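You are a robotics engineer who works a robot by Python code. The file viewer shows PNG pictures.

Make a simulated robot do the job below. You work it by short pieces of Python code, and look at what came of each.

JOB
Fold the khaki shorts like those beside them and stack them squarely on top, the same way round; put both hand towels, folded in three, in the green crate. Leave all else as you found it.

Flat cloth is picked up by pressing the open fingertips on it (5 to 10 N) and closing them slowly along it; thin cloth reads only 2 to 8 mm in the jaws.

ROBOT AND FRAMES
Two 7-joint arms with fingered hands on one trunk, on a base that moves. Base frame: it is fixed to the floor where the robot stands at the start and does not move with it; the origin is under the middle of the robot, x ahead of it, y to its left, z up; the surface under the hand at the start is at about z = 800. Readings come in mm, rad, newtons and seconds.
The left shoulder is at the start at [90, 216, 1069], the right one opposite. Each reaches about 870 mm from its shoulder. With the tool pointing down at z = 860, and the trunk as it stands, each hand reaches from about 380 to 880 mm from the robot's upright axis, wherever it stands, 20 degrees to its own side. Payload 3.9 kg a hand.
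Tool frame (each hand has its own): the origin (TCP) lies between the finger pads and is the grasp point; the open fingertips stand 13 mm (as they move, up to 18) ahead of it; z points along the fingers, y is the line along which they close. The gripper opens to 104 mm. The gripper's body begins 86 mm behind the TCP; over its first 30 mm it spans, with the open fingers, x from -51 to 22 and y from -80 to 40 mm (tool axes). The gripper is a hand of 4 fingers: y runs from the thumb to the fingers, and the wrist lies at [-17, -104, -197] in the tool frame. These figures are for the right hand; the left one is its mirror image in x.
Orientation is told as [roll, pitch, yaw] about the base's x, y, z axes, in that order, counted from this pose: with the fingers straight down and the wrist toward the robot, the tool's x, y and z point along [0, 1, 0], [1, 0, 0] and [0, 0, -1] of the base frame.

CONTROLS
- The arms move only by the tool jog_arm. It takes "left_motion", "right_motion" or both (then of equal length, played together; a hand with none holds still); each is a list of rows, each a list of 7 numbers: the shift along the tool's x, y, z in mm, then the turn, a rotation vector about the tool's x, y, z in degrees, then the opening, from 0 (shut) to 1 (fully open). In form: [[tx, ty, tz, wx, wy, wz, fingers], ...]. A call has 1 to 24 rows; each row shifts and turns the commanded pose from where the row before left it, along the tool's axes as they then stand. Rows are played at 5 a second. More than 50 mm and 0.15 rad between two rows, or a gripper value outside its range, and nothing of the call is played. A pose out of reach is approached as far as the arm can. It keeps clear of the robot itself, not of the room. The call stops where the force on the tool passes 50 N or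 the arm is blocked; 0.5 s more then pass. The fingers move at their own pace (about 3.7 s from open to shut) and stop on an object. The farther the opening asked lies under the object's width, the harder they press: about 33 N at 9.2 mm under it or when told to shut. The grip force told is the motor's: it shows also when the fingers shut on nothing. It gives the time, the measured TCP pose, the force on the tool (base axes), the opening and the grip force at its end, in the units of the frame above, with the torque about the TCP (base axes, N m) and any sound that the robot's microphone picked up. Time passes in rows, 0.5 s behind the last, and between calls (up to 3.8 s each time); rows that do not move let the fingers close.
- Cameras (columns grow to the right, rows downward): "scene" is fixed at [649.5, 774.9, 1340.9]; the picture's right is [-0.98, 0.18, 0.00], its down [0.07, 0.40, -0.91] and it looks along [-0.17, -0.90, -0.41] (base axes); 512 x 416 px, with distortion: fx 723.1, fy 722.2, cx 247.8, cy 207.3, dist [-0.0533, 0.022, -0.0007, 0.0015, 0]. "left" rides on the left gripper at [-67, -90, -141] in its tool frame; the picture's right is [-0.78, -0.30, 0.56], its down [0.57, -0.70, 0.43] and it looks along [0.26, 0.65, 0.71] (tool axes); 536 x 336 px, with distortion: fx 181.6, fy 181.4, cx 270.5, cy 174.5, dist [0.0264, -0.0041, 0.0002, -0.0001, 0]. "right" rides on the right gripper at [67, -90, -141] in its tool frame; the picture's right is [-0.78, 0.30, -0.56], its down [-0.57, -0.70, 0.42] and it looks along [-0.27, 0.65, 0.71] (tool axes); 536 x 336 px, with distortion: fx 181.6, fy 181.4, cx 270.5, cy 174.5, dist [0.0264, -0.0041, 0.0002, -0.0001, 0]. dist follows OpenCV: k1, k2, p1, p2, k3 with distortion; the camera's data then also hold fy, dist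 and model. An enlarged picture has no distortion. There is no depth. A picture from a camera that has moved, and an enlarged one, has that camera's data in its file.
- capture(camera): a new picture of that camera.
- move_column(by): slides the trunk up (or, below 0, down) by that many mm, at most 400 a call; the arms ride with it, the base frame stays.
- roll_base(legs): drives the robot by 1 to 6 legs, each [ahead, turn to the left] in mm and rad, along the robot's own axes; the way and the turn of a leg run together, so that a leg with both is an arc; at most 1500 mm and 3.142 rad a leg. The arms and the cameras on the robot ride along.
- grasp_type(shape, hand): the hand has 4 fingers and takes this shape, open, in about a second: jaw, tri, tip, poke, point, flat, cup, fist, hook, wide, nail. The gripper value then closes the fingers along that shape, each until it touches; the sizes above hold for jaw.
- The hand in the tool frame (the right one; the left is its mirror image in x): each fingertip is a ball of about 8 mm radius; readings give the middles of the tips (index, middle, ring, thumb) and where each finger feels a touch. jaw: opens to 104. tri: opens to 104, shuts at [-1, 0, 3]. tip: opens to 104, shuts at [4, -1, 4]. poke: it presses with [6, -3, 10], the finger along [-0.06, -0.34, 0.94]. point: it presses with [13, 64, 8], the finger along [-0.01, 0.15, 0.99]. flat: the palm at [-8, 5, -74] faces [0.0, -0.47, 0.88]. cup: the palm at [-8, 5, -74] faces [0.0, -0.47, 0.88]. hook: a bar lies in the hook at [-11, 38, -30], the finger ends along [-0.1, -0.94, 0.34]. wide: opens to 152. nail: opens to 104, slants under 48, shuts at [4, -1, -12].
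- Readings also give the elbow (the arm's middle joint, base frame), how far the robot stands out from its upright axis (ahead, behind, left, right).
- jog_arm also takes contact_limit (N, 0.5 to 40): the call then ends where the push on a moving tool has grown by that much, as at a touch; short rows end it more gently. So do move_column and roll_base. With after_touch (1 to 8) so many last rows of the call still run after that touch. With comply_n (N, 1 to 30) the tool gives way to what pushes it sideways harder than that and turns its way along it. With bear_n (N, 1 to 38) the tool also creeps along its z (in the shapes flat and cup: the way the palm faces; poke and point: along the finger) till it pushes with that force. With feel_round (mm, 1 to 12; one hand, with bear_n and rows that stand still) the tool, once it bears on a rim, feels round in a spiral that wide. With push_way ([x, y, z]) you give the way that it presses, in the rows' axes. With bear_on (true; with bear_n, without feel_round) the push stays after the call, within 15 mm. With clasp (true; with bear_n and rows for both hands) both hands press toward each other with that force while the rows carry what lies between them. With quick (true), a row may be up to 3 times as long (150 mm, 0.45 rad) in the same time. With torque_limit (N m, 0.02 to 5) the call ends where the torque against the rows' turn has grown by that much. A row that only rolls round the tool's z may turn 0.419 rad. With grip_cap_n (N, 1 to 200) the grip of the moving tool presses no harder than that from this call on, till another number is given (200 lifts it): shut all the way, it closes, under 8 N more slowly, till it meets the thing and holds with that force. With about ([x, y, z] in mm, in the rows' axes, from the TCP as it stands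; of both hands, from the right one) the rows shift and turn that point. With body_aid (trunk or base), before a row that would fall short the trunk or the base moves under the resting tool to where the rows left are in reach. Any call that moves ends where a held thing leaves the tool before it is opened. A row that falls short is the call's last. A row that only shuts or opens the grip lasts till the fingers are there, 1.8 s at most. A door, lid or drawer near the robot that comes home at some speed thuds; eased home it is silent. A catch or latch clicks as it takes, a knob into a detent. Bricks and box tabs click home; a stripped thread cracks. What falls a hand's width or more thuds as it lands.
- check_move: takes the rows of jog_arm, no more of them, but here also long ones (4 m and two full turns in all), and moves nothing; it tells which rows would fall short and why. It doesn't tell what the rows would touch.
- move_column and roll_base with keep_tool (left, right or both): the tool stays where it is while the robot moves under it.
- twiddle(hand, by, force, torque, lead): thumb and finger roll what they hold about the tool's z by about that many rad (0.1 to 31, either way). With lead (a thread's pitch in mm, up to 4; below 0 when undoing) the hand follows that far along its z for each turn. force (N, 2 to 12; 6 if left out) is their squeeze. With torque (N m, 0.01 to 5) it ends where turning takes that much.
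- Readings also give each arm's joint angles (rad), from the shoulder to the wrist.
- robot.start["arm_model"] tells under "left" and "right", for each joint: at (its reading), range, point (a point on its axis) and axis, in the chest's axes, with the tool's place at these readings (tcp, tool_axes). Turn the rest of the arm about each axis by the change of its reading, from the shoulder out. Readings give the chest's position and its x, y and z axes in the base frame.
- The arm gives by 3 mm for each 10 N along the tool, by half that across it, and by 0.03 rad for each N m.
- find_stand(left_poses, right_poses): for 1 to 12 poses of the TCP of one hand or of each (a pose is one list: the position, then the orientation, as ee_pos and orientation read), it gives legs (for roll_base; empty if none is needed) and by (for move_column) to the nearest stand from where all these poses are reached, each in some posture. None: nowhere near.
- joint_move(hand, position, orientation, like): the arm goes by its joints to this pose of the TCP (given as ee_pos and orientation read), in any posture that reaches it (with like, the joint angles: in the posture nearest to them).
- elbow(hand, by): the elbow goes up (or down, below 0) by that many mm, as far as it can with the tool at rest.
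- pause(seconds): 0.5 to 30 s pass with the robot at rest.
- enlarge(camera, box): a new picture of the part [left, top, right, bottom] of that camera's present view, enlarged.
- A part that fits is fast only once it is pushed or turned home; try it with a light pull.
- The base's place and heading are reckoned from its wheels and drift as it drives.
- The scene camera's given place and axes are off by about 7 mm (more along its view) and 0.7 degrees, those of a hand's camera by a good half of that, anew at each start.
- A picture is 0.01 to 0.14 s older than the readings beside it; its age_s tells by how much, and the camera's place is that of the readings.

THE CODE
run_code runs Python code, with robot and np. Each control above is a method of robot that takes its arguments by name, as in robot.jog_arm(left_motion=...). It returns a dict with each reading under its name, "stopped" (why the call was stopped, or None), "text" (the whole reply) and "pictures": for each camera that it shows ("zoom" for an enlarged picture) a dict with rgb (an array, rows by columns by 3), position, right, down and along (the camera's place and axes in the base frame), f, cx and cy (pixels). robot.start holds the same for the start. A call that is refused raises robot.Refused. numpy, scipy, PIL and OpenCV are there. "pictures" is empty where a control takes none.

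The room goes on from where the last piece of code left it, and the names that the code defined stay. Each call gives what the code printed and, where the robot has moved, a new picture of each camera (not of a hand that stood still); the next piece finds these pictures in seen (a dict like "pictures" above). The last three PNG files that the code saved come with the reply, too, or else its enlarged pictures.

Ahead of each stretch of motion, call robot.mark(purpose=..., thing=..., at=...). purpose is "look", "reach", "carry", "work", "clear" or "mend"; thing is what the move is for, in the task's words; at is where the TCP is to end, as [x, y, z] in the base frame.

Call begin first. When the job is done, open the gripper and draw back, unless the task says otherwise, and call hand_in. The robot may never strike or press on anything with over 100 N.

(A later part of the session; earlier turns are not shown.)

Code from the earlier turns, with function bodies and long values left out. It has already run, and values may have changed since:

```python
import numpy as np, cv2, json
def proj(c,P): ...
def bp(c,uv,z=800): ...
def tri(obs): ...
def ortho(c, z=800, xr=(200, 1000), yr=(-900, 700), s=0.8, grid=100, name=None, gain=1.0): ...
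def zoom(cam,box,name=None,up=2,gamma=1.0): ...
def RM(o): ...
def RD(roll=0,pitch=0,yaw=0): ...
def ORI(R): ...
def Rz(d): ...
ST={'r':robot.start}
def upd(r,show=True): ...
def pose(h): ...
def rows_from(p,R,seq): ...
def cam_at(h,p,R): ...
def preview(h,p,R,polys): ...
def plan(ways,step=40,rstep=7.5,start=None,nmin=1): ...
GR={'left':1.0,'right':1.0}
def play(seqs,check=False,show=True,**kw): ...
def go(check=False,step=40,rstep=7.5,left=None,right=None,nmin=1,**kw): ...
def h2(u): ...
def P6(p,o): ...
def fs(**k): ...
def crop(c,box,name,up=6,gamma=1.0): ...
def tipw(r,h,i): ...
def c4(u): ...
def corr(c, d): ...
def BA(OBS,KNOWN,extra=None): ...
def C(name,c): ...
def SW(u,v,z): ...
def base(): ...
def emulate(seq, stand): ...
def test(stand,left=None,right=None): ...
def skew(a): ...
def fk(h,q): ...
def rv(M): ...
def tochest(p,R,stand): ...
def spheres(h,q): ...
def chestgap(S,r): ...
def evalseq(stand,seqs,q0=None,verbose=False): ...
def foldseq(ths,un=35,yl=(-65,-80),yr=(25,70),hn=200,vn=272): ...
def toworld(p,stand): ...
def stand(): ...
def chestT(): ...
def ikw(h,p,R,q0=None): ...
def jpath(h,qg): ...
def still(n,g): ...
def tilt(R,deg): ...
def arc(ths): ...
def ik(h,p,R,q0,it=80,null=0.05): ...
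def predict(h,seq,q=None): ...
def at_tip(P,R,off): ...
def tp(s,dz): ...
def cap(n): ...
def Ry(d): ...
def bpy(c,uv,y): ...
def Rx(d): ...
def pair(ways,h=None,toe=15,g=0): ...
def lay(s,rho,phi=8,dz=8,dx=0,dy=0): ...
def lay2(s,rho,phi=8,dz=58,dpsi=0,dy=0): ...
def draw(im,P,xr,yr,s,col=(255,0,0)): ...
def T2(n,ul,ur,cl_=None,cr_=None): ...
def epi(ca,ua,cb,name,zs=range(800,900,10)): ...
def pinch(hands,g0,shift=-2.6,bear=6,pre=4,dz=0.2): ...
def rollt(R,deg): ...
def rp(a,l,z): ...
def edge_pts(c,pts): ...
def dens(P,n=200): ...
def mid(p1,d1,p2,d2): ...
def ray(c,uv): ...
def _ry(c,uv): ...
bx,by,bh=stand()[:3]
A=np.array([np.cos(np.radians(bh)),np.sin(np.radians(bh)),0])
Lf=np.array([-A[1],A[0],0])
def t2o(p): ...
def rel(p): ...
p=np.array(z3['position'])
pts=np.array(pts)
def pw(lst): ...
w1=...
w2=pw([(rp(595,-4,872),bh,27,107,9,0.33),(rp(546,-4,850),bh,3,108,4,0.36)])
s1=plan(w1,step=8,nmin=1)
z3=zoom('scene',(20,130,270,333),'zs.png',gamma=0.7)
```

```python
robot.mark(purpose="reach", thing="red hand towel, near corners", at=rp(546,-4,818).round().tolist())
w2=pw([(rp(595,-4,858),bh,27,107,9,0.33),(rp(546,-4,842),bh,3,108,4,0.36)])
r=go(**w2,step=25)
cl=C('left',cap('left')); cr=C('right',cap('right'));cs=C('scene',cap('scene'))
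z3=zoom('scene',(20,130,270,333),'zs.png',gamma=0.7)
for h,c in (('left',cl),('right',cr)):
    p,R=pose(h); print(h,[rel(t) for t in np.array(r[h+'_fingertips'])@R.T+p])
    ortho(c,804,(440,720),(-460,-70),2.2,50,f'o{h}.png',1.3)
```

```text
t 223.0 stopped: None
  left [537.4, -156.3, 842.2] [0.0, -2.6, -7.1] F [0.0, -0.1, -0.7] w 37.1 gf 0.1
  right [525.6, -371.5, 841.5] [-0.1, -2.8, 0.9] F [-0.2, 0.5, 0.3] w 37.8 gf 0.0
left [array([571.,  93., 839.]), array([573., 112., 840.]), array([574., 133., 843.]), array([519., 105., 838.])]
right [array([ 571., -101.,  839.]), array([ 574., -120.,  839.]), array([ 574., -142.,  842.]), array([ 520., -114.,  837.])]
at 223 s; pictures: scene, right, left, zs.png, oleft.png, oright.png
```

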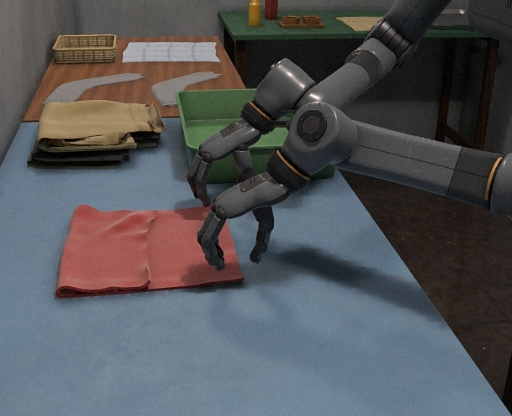

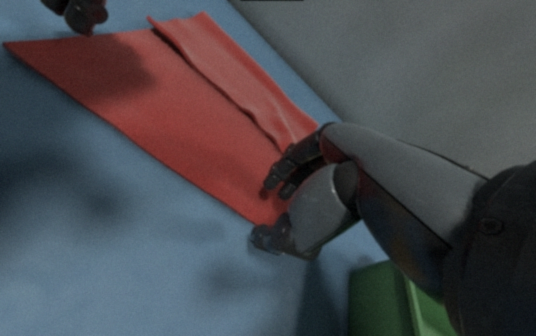

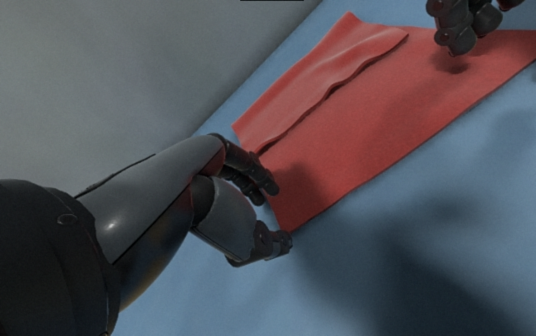

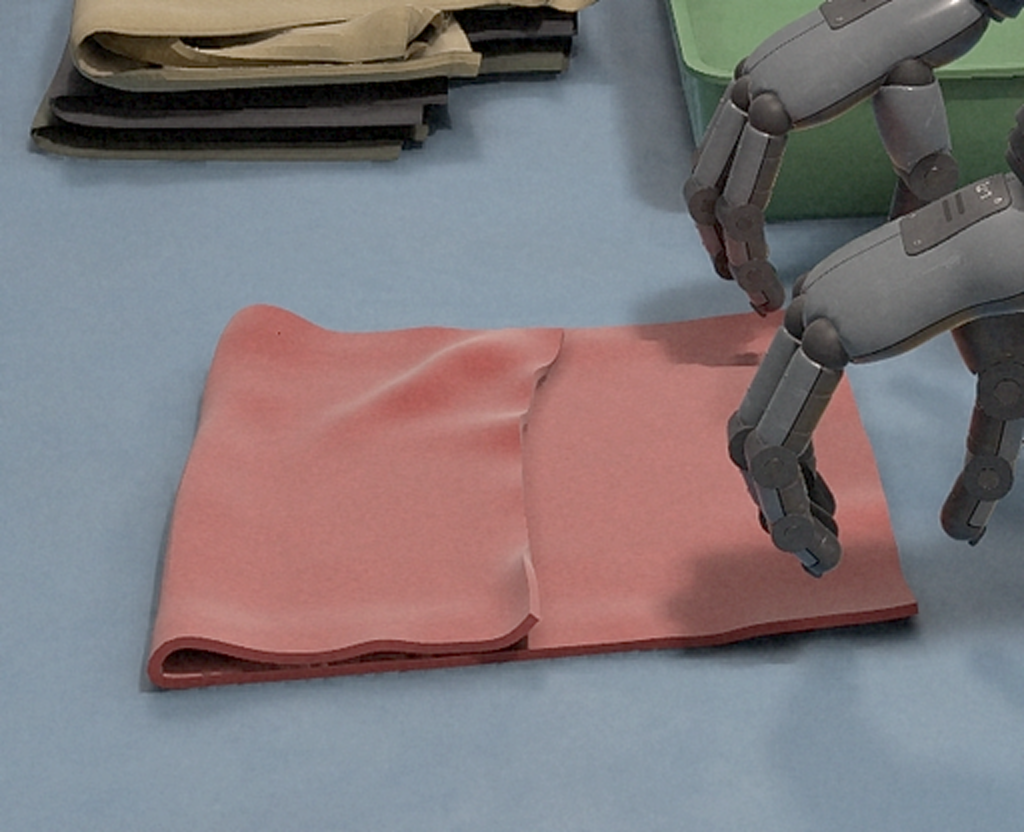

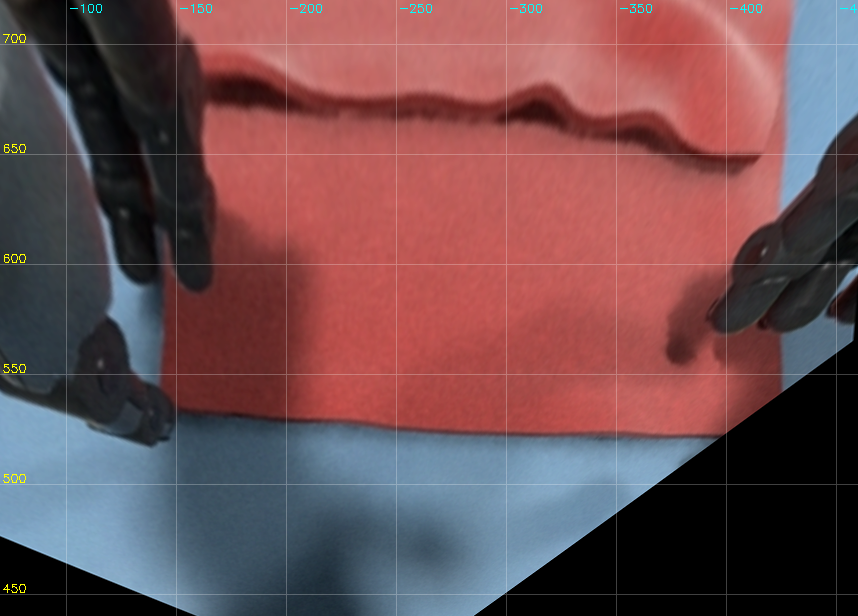

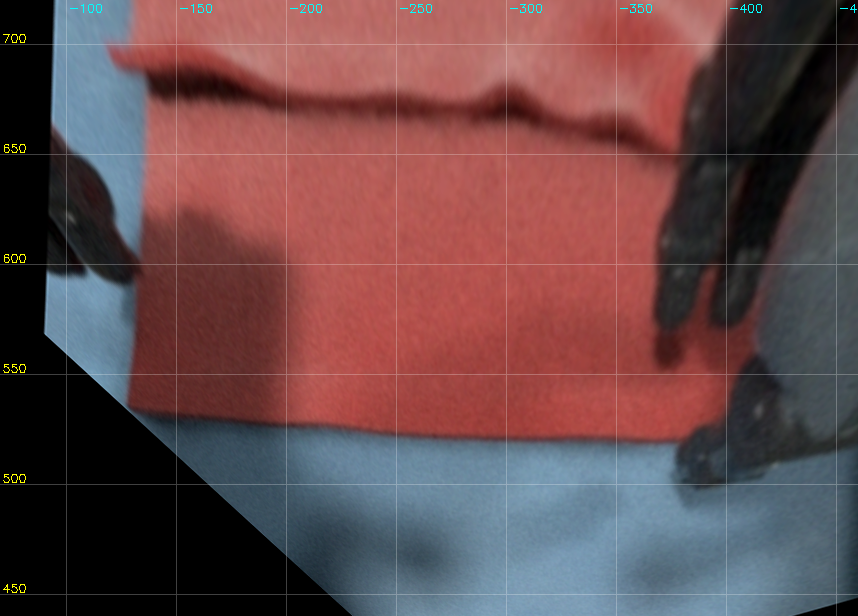

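```python
pl,Rl=pose('left'); pr,Rr=pose('right')
r=go(left=[(np.array([544.5,-172,822.]),Rl,0.36)],right=[(np.array([533.5,-389,822.]),Rr,0.36)],step=12)
robot.mark(purpose="work", thing="red hand towel, near corners", at=[553,-281,814])
r=pinch(['left','right'],0.36,shift=2.4)
cl=C('left',cap('left')); cr=C('right',cap('right'));cs=C('scene',cap('scene'))
z3=zoom('scene',(130,180,290,310),'zs.png',gamma=0.7)
z5=zoom('left',(200,130,360,260),'zl.png',gamma=0.6)
z6=zoom('right',(190,130,350,260),'zr.png',gamma=0.6)
```

```text
t 224.5 stopped: None
  left [545.3, -171.6, 821.7] [0.0, -2.6, -7.1] F [0.6, -0.5, 0.1] w 37.1 gf 0.0
  right [534.0, -388.9, 821.9] [-0.1, -2.9, 0.9] F [0.0, 0.3, 0.2] w 37.8 gf 0.1
t 227.8 stopped: None
  left [562.5, -175.5, 813.8] [-0.1, -3.1, -7.1] F [-0.2, -1.1, 7.0] w 0.0 gf 32.8
  right [550.3, -387.5, 816.0] [0.1, -3.2, 0.9] F [-0.8, 1.4, 6.9] w 4.3 gf 33.2
left [[-7.8, 5.7, 5.1], [11.7, 8.5, 4.9], [29.4, -0.3, 0.4], [-0.6, -10.2, 3.4]] None
right [[8.1, 12.0, 4.4], [-11.1, 10.5, 4.1], [-30.4, 5.7, -0.1], [0.5, -1.8, 0.3]] None
at 228 s; pictures: scene, right, left, zs.png, zl.png, zr.png
```

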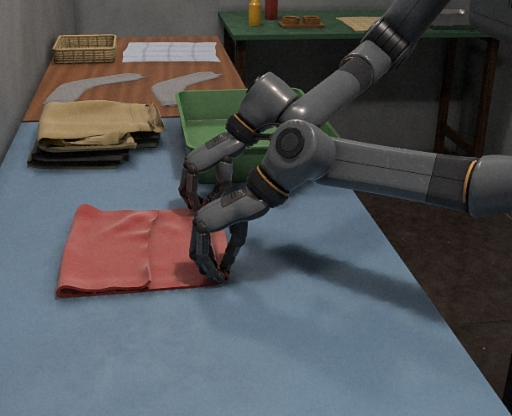

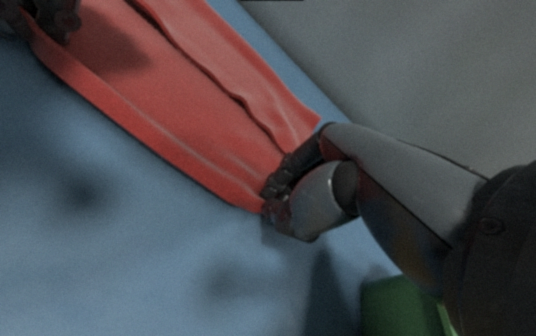

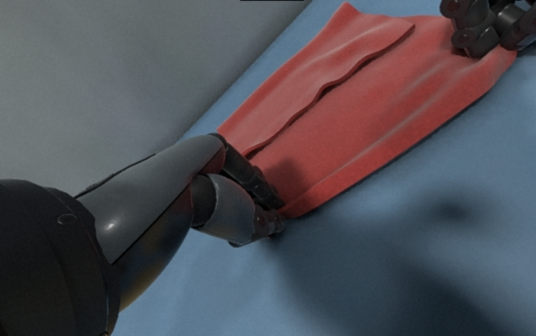

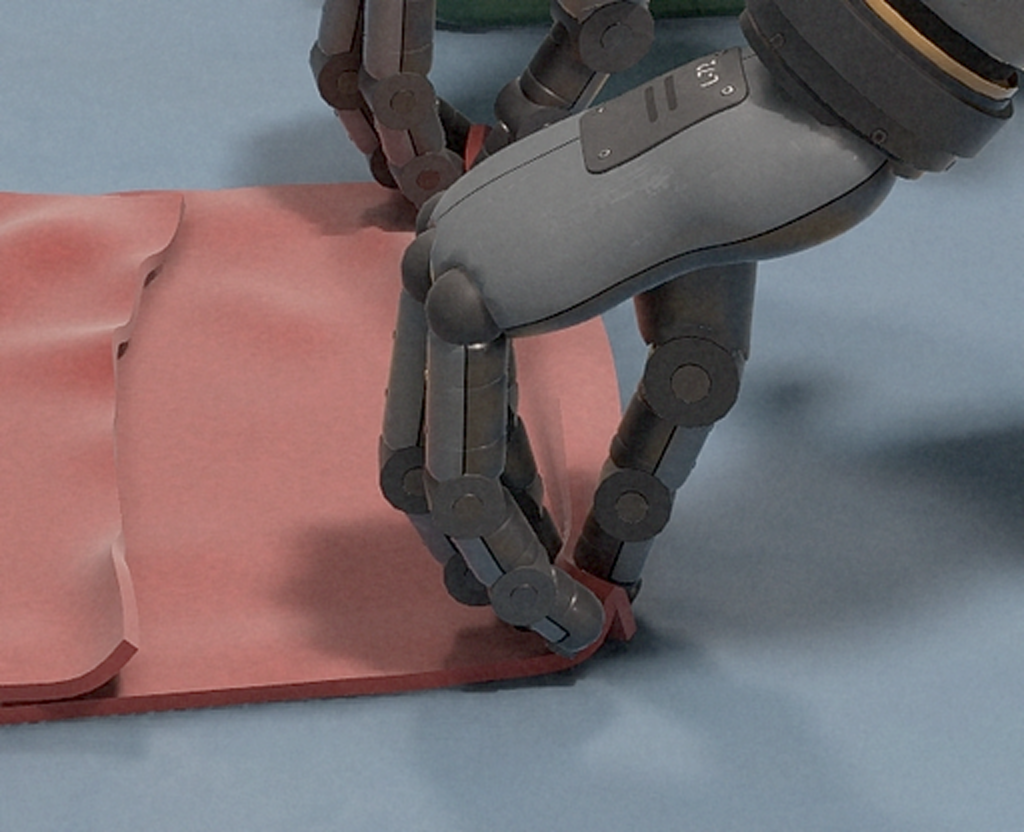

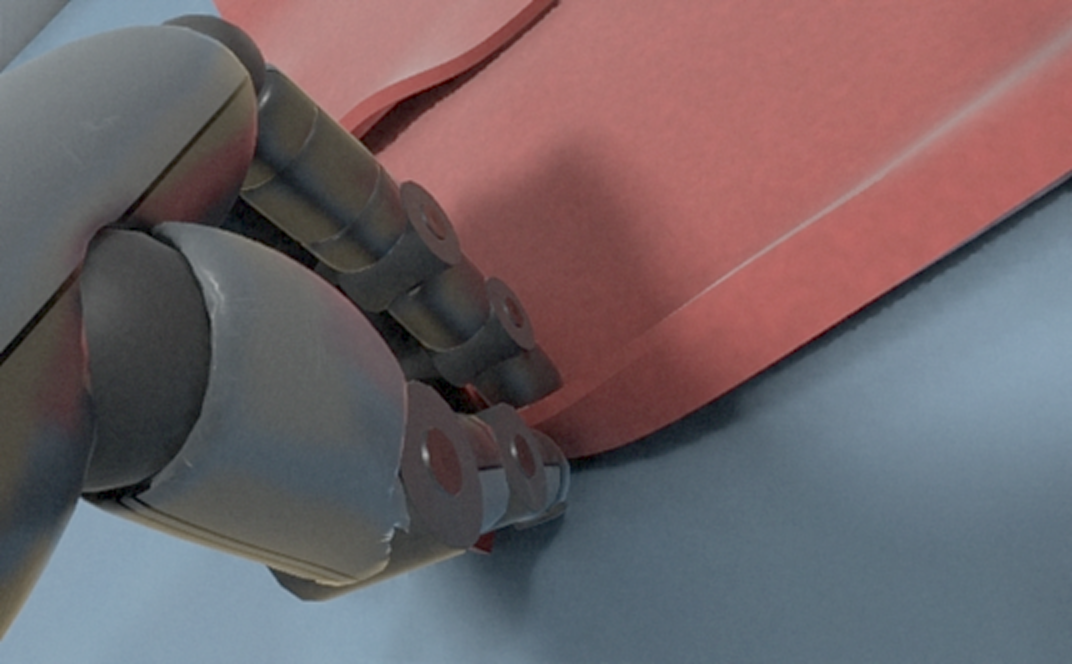

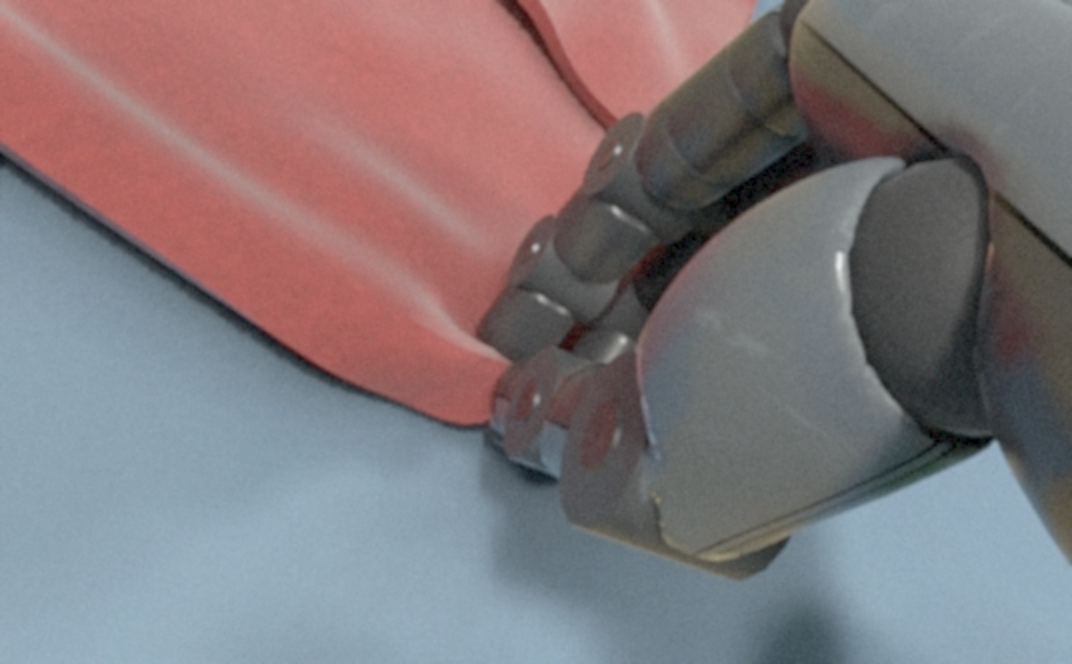

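```python
pl,Rl=pose('left'); pr,Rr=pose('right')
print(rel(pl),rel(pr))
robot.mark(purpose="work", thing="red hand towel, second fold", at=rp(672,-20,850).round().tolist())
r=go(left=[(pl+A*3+[0,0,20],Rl,0),(pl+A*14+[0,-1,45],tilt(Rl,5),0),(pl+A*32+[0,-1,66],tilt(Rl,12),0)],
     right=[(pr+A*3+[0,0,18],Rr,0),(pr+A*14+[0,1,43],tilt(Rr,5),0),(pr+A*32+[0,1,64],tilt(Rr,12),0)],step=14)
cl=C('left',cap('left')); cr=C('right',cap('right'));cs=C('scene',cap('scene'))
z3=zoom('scene',(40,140,290,343),'zs.png',gamma=0.7)
z5=zoom('left',(200,0,536,260),'zl.png',gamma=0.6)
z6=zoom('right',(0,0,340,260),'zr.png',gamma=0.6)
```

```text
[572.  86. 814.] [ 571. -126.  816.]
t 229.8 stopped: None
  left [594.5, -176.9, 874.9] [0.3, 9.4, -7.0] F [0.2, -2.4, -0.2] w 0.0 gf 33.3
  right [584.4, -388.1, 876.4] [0.0, 9.0, 0.9] F [-0.4, 2.1, -0.3] w 2.3 gf 32.7
at 232 s; pictures: scene, right, left, zs.png, zl.png, zr.png
```

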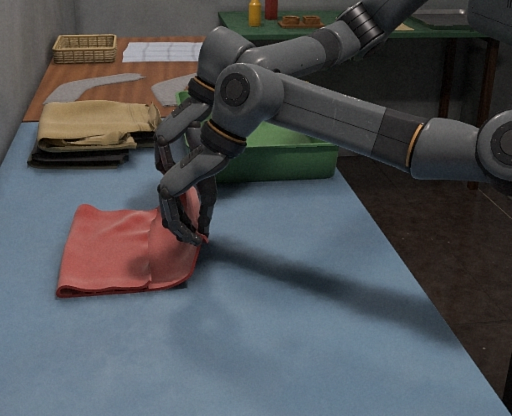

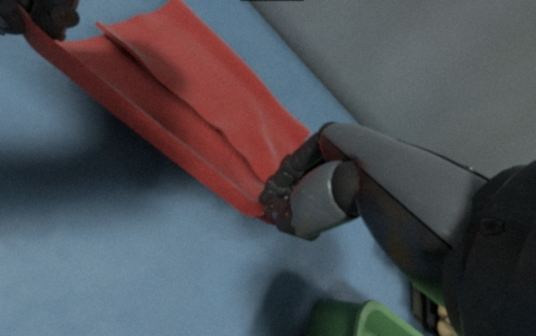

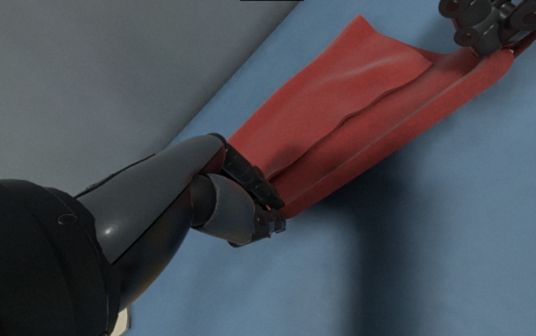

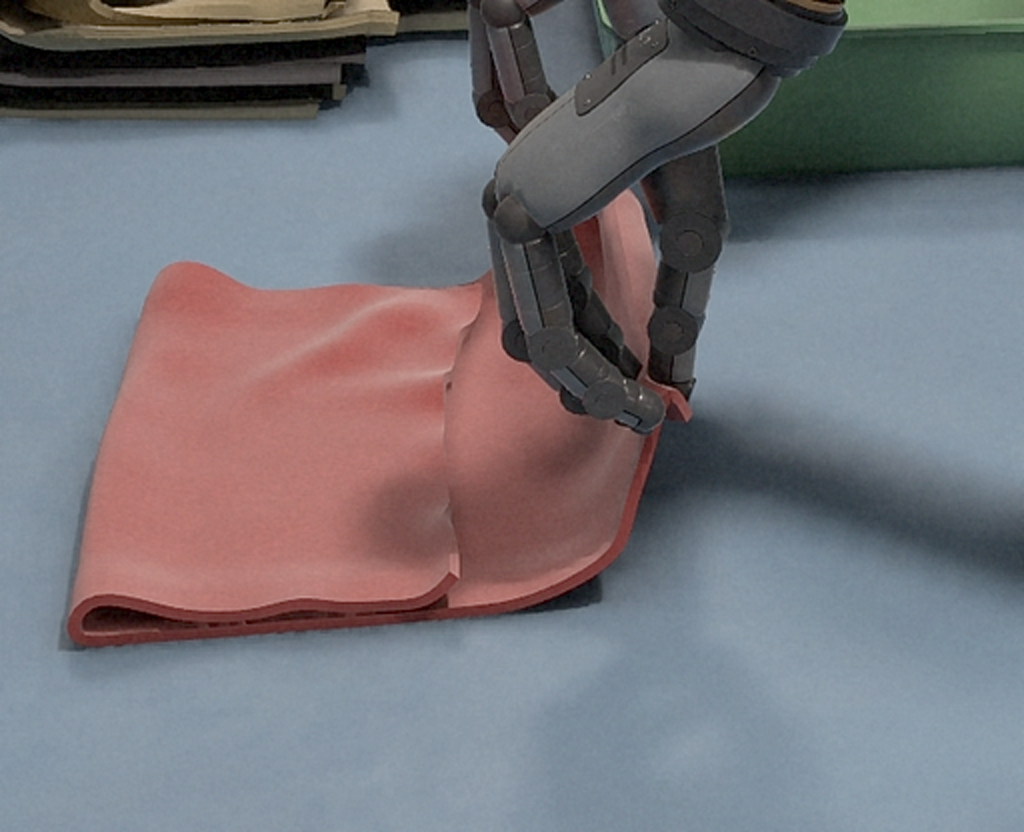

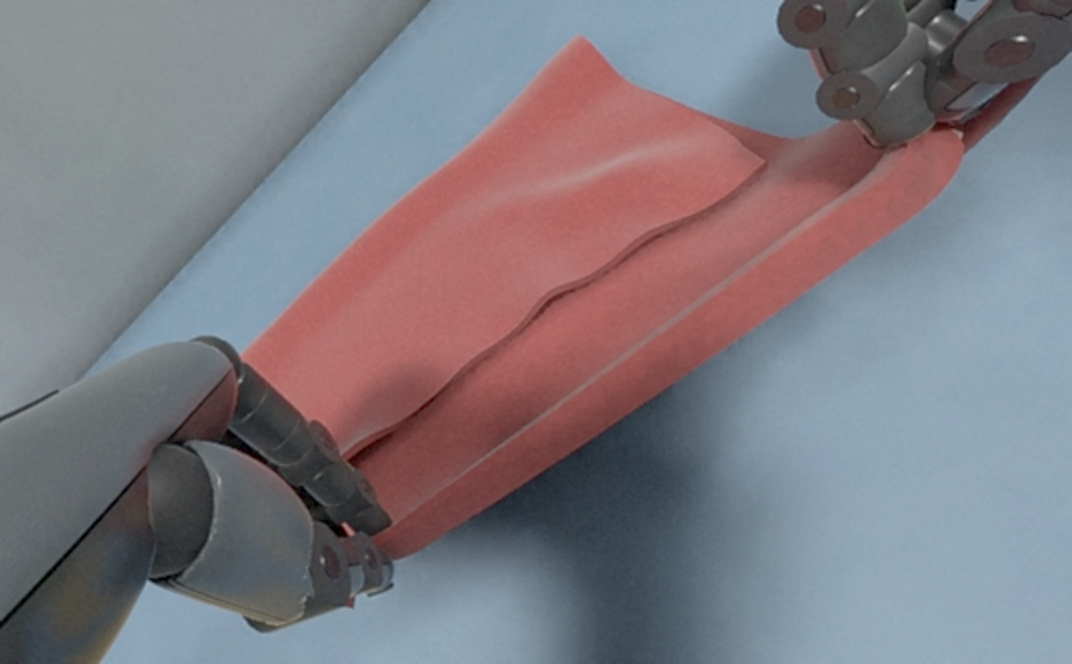

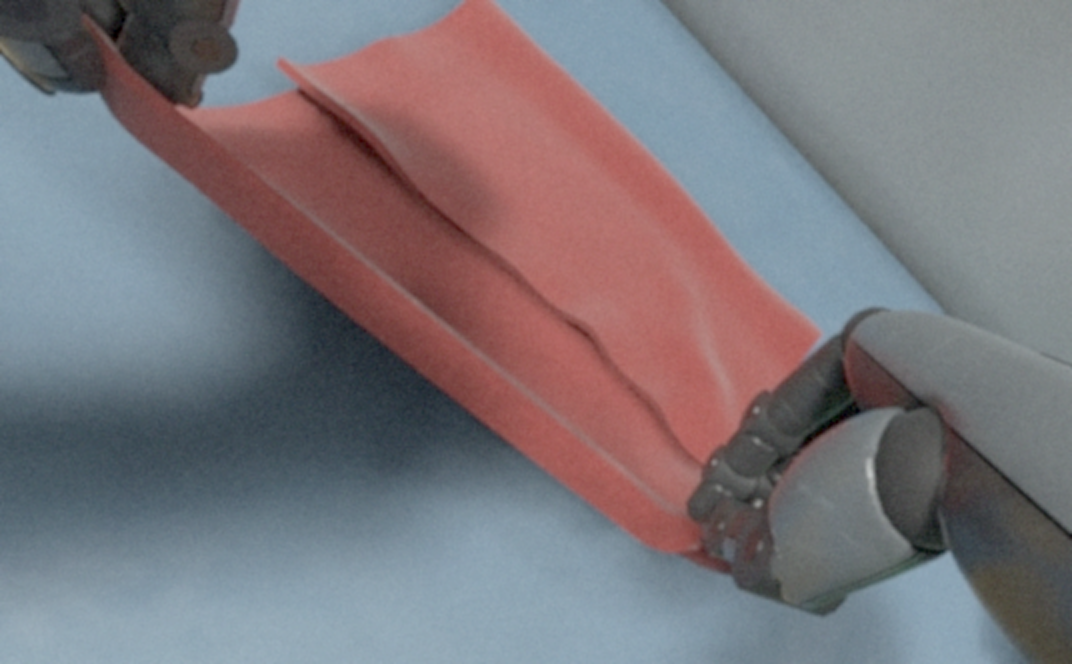

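```python
pl,Rl=pose('left'); pr,Rr=pose('right')
r=go(left=[(pl+A*2+[0,-2,-2],tilt(Rl,11),0)],right=[(pr+A*2+[0,2,-3],tilt(Rr,11),0)],step=14)
r=robot.roll_base(legs=[[146,0]]); upd(r)
print(stand())
cl=C('left',cap('left')); cr=C('right',cap('right'));cs=C('scene',cap('scene'))
z3=zoom('scene',(20,140,220,303),'zs.png',gamma=0.7)
```

```text
t 232.6 stopped: None
  left [595.9, -179.1, 873.1] [0.0, 20.4, -7.0] F [0.2, -0.9, -0.1] w 0.0 gf 32.7
  right [585.3, -386.8, 872.9] [-0.2, 20.3, 0.9] F [-0.3, 0.9, 0.1] w 2.3 gf 33.0
t 234.2 stopped: None
  left [742.5, -187.8, 874.3] [0.0, 20.2, -7.1] F [-0.2, -0.6, 0.3] w 0.0 gf 33.0
  right [731.0, -395.5, 875.0] [-0.2, 20.1, 0.7] F [-0.4, 0.6, 0.2] w 2.3 gf 32.9
(137.8, -242.8, np.float64(-3.323155211758775), 239.0)
at 235 s; pictures: scene, right, left, zs.png
```

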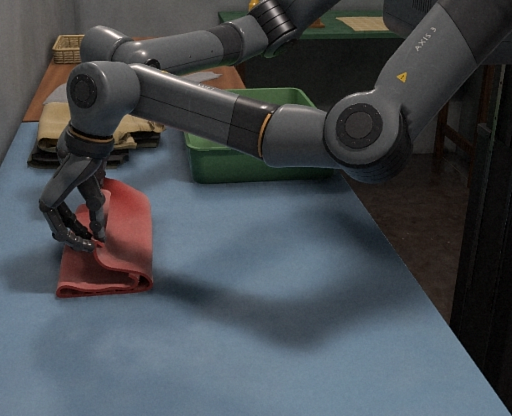

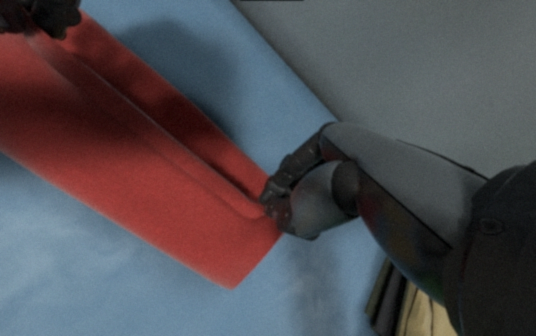

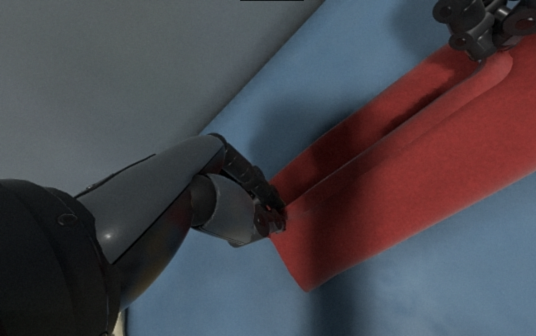

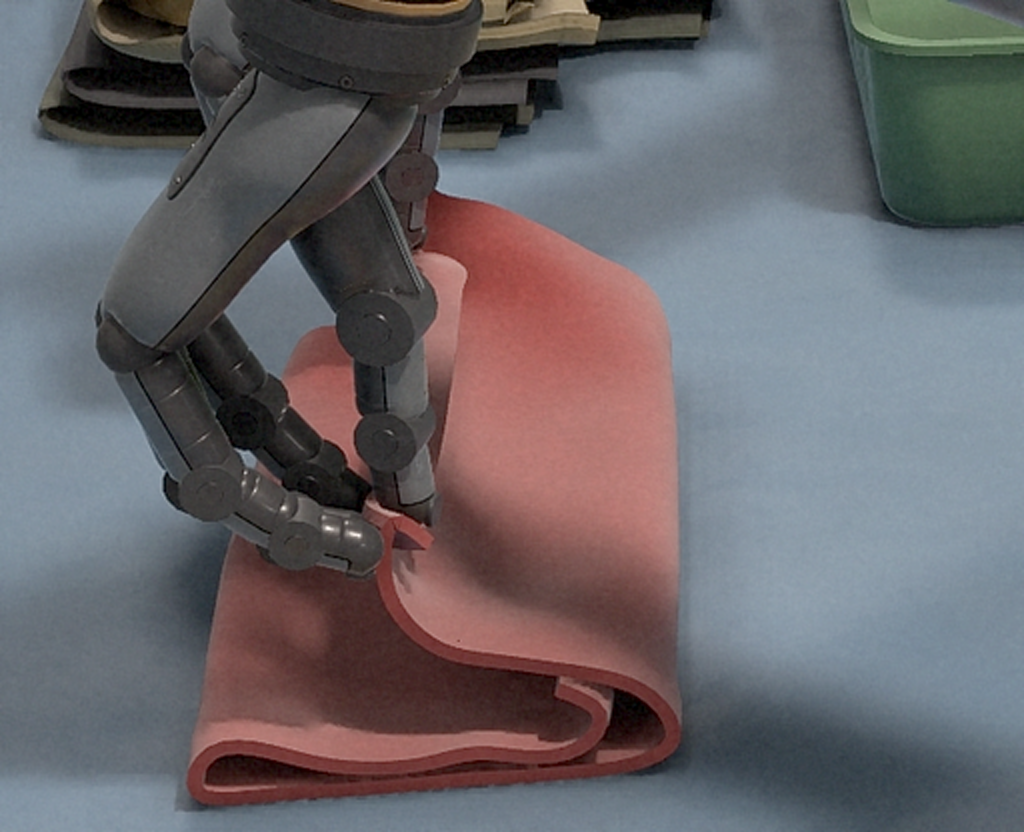

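```python
p=np.array(z3['position'])
def sec(uvs,y=-152,cam=None):
    cam=cam or z3; p=np.array(cam['position']); pts=[]
    for uv in uvs:
        d=ray(cam,h2(uv))[0]; pts.append(t2o(p+d*(y-p[1])/d[1]))
    pts=np.array(pts); print(pts[:,[0,2]].round(0).tolist()); print(np.cumsum(np.linalg.norm(np.diff(pts,axis=0),axis=1)).round(0))
    return pts
a=sec([(563,688),(597,705),(600,735),(560,757),(450,755),(380,768),(300,762),(230,747),(197,775),(210,798),(400,785),(600,768),(655,760),(673,730),(655,700),(600,676),(460,657),(415,632),(388,585),(390,530),(405,522),(428,540)])
r=ST['r']
for h in ('left','right'):
    p,R=pose(h); print(h,(np.array(r[h+'_fingertips'])@R.T+p).round(0).tolist())
print(t2o(bp(z3,h2((358,548)),882)[0]))
o=ortho(cl,815,(620,860),(-470,-90),2.2,50,'ol.png',1.3);o=ortho(cr,815,(620,860),(-470,-90),2.2,50,'or.png',1.3)
```

```text
[[695.0, 828.0], [686.0, 822.0], [686.0, 812.0], [697.0, 806.0], [728.0, 810.0], [748.0, 808.0], [770.0, 812.0], [788.0, 819.0], [798.0, 811.0], [795.0, 803.0], [743.0, 801.0], [686.0, 801.0], [670.0, 802.0], [665.0, 811.0], [669.0, 822.0], [684.0, 831.0], [723.0, 841.0], [734.0, 850.0], [741.0, 866.0], [739.0, 883.0], [734.0, 885.0], [729.0, 879.0]]
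[ 11.  21.  34.  65.  85. 107. 127. 140. 148. 201. 257. 273. 284. 295.
 313. 353. 368. 384. 401. 406. 415.]
left [[745.0, -195.0, 868.0], [749.0, -178.0, 868.0], [746.0, -159.0, 874.0], [732.0, -187.0, 875.0]]
right [[737.0, -389.0, 869.0], [740.0, -407.0, 868.0], [735.0, -426.0, 874.0], [732.0, -395.0, 876.0]]
[ 747.57921799 -126.17188043  882.        ]
at 235 s; pictures: ol.png, or.png
```

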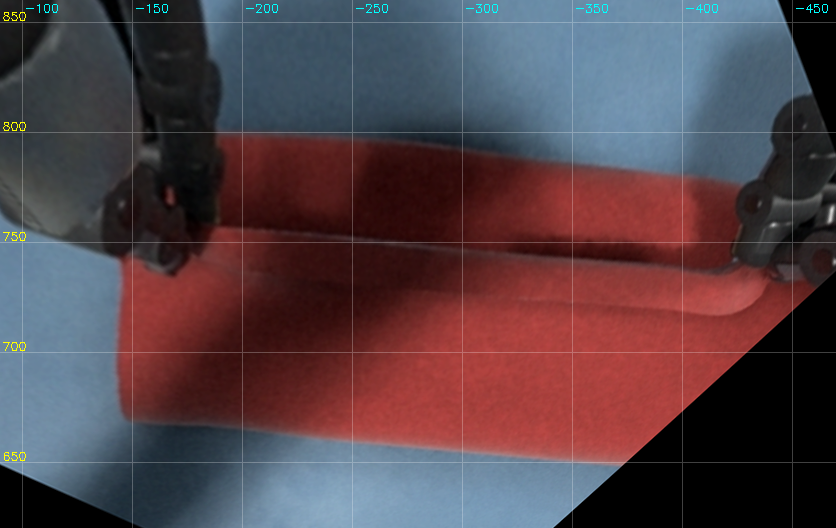

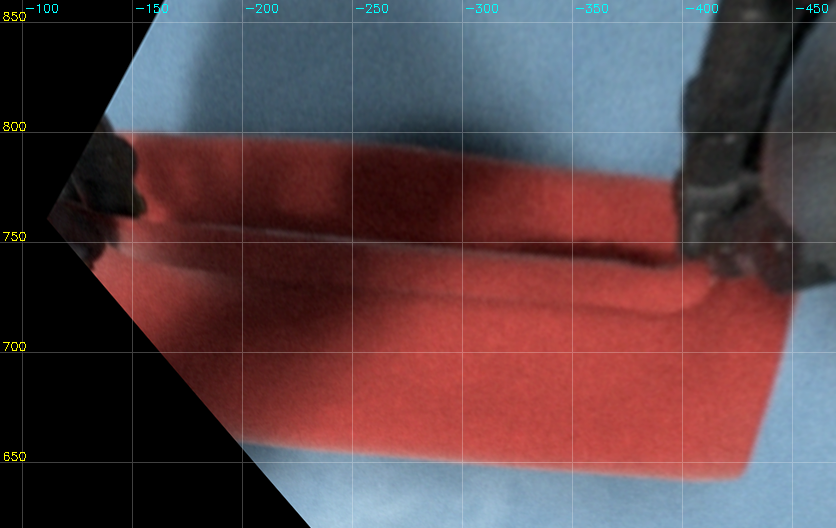

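```python
bx,by,bh=137.8,-242.8,-3.3
A=np.array([np.cos(np.radians(bh)),np.sin(np.radians(bh)),0]); Lf=np.array([-A[1],A[0],0])
pl,Rl=pose('left'); pr,Rr=pose('right'); print(rel(pl),rel(pr))
def two(lst,pl,Rl,pr,Rr):
    L=[(pl+A*a+Lf*(l+s)+np.array([0,0,z-pl[2]]),tilt(Rl,t),g) for a,l,s,z,t,g in lst]
    R=[(pr+A*a+Lf*(l-s)+np.array([0,0,z-pr[2]]),tilt(Rr,t),g) for a,l,s,z,t,g in lst]
    return dict(left=L,right=R)
w=two([(8,2,0,864,5,0),(17,4,0,850,10,0)],pl,Rl,pr,Rr)
w3=two([(21,4,0,849,10,0.08),(26,4,0,848,9,0.16),(33,4,0,846,6,0.22),(45,4,0,844,0,0.27),(62,4,0,845,-8,0.3)],pl,Rl,pr,Rr)
res=go(check=True,left=w['left']+w3['left'],right=w['right']+w3['right'],step=8)
if 'short' not in str(res):
    r=go(**w,step=8)
    robot.mark(purpose="clear", thing="red hand towel, second fold", at=[799,-291,845])
    r=go(**w3,step=7)
    cl=C('left',cap('left')); cr=C('right',cap('right'));cs=C('scene',cap('scene'))
    z3=zoom('scene',(0,150,200,313),'zs.png',gamma=0.7)
    o=ortho(cl,818,(620,860),(-470,-90),2.2,50,'ol.png',1.3);o=ortho(cr,818,(620,860),(-470,-90),2.2,50,'or.png',1.3)
```

```text
[601.  90. 874.] [ 601. -118.  875.]
10 rows; every row is in reach
left fingertips at the last pose, as now bent (base frame): [[811.0, -196.0, 838.0], [814.0, -178.0, 838.0], [810.0, -159.0, 843.0], [796.0, -187.0, 841.0]]
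right fingertips at the last pose, as now bent (base frame): [[801.0, -388.0, 839.0], [805.0, -406.0, 837.0], [800.0, -425.0, 842.0], [797.0, -395.0, 845.0]]
t 240.2 stopped: None
  left [761.7, -185.9, 848.6] [0.1, 30.2, -7.0] F [0.0, -0.8, 0.0] w 0.0 gf 32.9
  right [749.8, -392.7, 848.8] [-0.2, 30.4, 0.6] F [-0.3, 0.9, -0.5] w 2.3 gf 32.8
t 242.1 stopped: None
  left [804.5, -187.0, 844.7] [0.1, 12.5, -7.2] F [-0.1, -0.3, 0.2] w 29.2 gf 0.0
  right [794.1, -395.0, 845.1] [-0.1, 11.9, 0.8] F [-0.2, 0.5, -0.4] w 28.9 gf 0.1
at 242 s; pictures: scene, right, left, zs.png, ol.png, or.png
```

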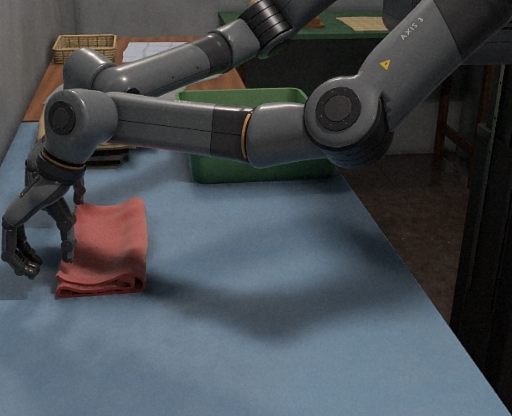

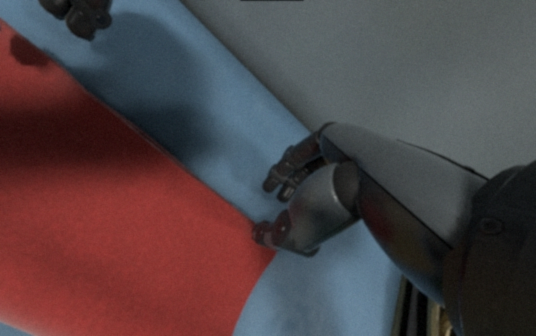

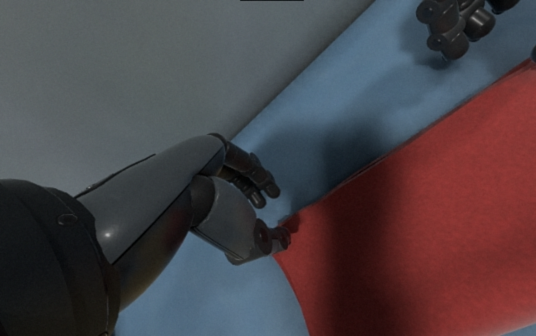

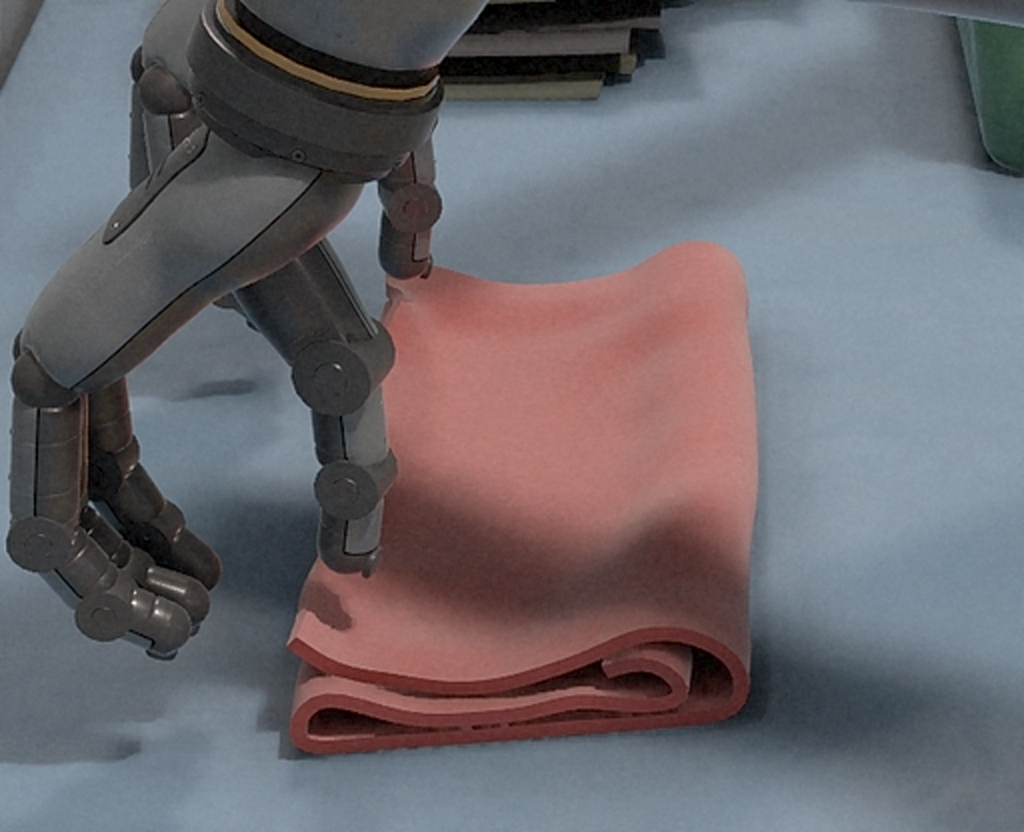

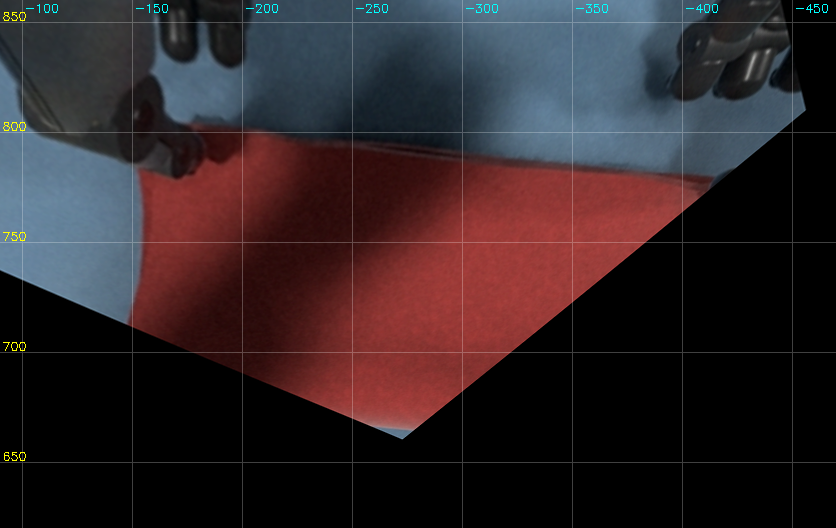

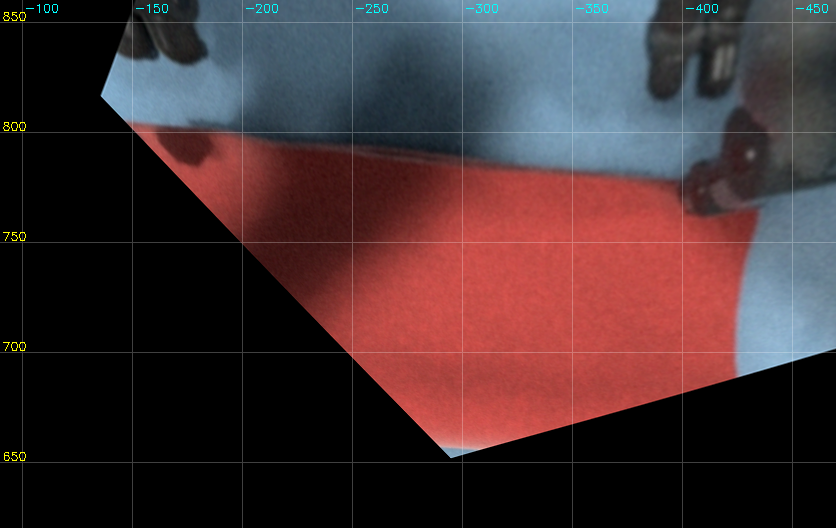

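```python
cs=C('scene',cap('scene'))
crate_true=np.array([bp(cs,uv,880)[0] for uv in [(186,152),(341,146),(303,89),(175,92)]])
crate=np.array([t2o(p)+[0,-10,0] for p in crate_true]); print(crate_true.round(0)); print(crate.round(0), crate.mean(0).round(0))
cy=-4.7
CA=np.array([np.cos(np.radians(cy)),np.sin(np.radians(cy)),0]); CL=np.array([-CA[1],CA[0],0]); CC=crate.mean(0)*[1,1,0]
def cp(a,l,z): return CC+a*CA+l*CL+np.array([0,0,z])
def cw(lst,hs=95,tl=-4,tr=4):
    L=[(cp(a,hs,z),tilt(RD(0,0,cy+tl),t),g) for a,z,t,g in lst]
    R=[(cp(a,-hs,z),tilt(RD(0,0,cy+tr),t),g) for a,z,t,g in lst]
    return dict(left=L,right=R)
for st in [(138,-243,-50,0),(138,-243,-60,0),(138,-243,-50,-80),(138,-243,-40,-80)]:
  for tl,tr in [(-4,4),(-20,-10)]:
    w=cw([(-70,1030,10,0),(-70,940,10,0),(0,900,20,0),(45,850,30,0),(75,850,15,0)],tl=tl,tr=tr)
    t=test(st,left=w['left'],right=w['right']); print(st,tl,tr,str(t).split('left fingertips')[0][:420])
```

```text
[[ 526. -505.  880.]
 [ 230. -490.  880.]
 [ 200. -906.  880.]
 [ 510. -929.  880.]]
[[ 554. -489.  880.]
 [ 259. -461.  880.]
 [ 210. -876.  880.]
 [ 520. -912.  880.]] [ 386. -685.  880.]
(138, -243, -50, 0) -4 4 every row is in reach

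(138, -243, -50, 0) -20 -10 every row is in reach

(138, -243, -60, 0) -4 4 every row is in reach

(138, -243, -60, 0) -20 -10 every row is in reach

(138, -243, -50, -80) -4 4 every row is in reach

(138, -243, -50, -80) -20 -10 every row is in reach

(138, -243, -40, -80) -4 4 every row is in reach

(138, -243, -40, -80) -20 -10 every row is in reach
at 242 s; pictures: scene
```

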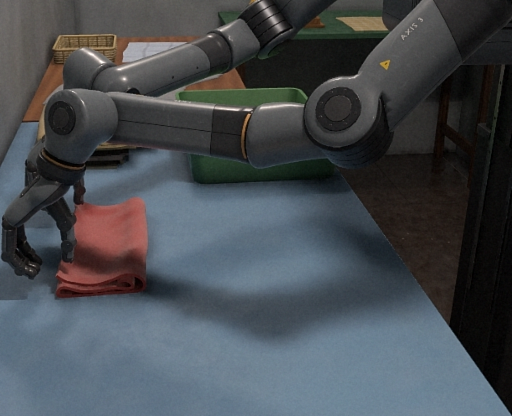

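```python
robot.mark(purpose="reach", thing="folded red hand towel, far edge", at=[778,-292,822])
RLp=tilt(RD(0,0,-10),11); RRp=tilt(RD(0,0,-2),11)
r=go(left=[(np.array([792,-194,840.]),RLp,0.36),(np.array([789,-198,825.]),RLp,0.36)],right=[(np.array([774,-390,840.]),RRp,0.36),(np.array([769,-386,825.]),RRp,0.36)],step=12)
def pinch3(g0=0.36,shift=-2.6,rot=1.3,bear=6,gend=0.05):
    gs=list(np.arange(g0-0.05,gend,-0.05))
    rows=[[0,0,0.2,0,0,0,g0]]*4+[[0,shift,0,rot,0,0,float(g)] for g in gs]+[[0,0,0,0,0,0,0]]*3
    r=robot.jog_arm(left_motion=rows,right_motion=rows,bear_n=bear); upd(r); GR['left']=GR['right']=0.0
    for h in ('left','right'): print(h,r[h+'_fingertips'])
    return r
robot.mark(purpose="work", thing="folded red hand towel, far edge", at=[765,-292,822])
r=pinch3()
cl=C('left',cap('left')); cr=C('right',cap('right'));cs=C('scene',cap('scene'))
z3=zoom('scene',(0,170,180,316),'zs.png',gamma=0.7)
z5=zoom('left',(200,0,536,260),'zl.png',gamma=0.6)
z6=zoom('right',(0,0,340,260),'zr.png',gamma=0.6)
```

```text
t 243.4 stopped: None
  left [789.8, -198.7, 825.0] [0.0, 10.7, -9.8] F [0.2, 0.0, -0.5] w 36.7 gf 0.1
  right [769.2, -386.0, 823.9] [-0.2, 11.2, -1.9] F [-0.5, 0.4, 0.0] w 35.9 gf 0.1
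t 246.9 stopped: None
  left [771.4, -196.3, 814.7] [-0.1, 18.3, -9.9] F [1.9, -2.4, 5.5] w 9.8 gf 32.9
  right [752.1, -384.1, 818.8] [0.1, 18.5, -1.7] F [1.9, 2.5, 4.3] w 8.6 gf 32.9
left [[-8.0, 12.2, 3.0], [11.4, 12.5, 3.8], [30.2, 7.8, 0.9], [-1.0, -5.1, -0.8]]
right [[8.3, 13.3, 4.4], [-10.7, 15.2, 4.3], [-30.4, 8.3, 0.1], [0.7, -6.8, -0.2]]
at 247 s; pictures: scene, right, left, zs.png, zl.png, zr.png
```

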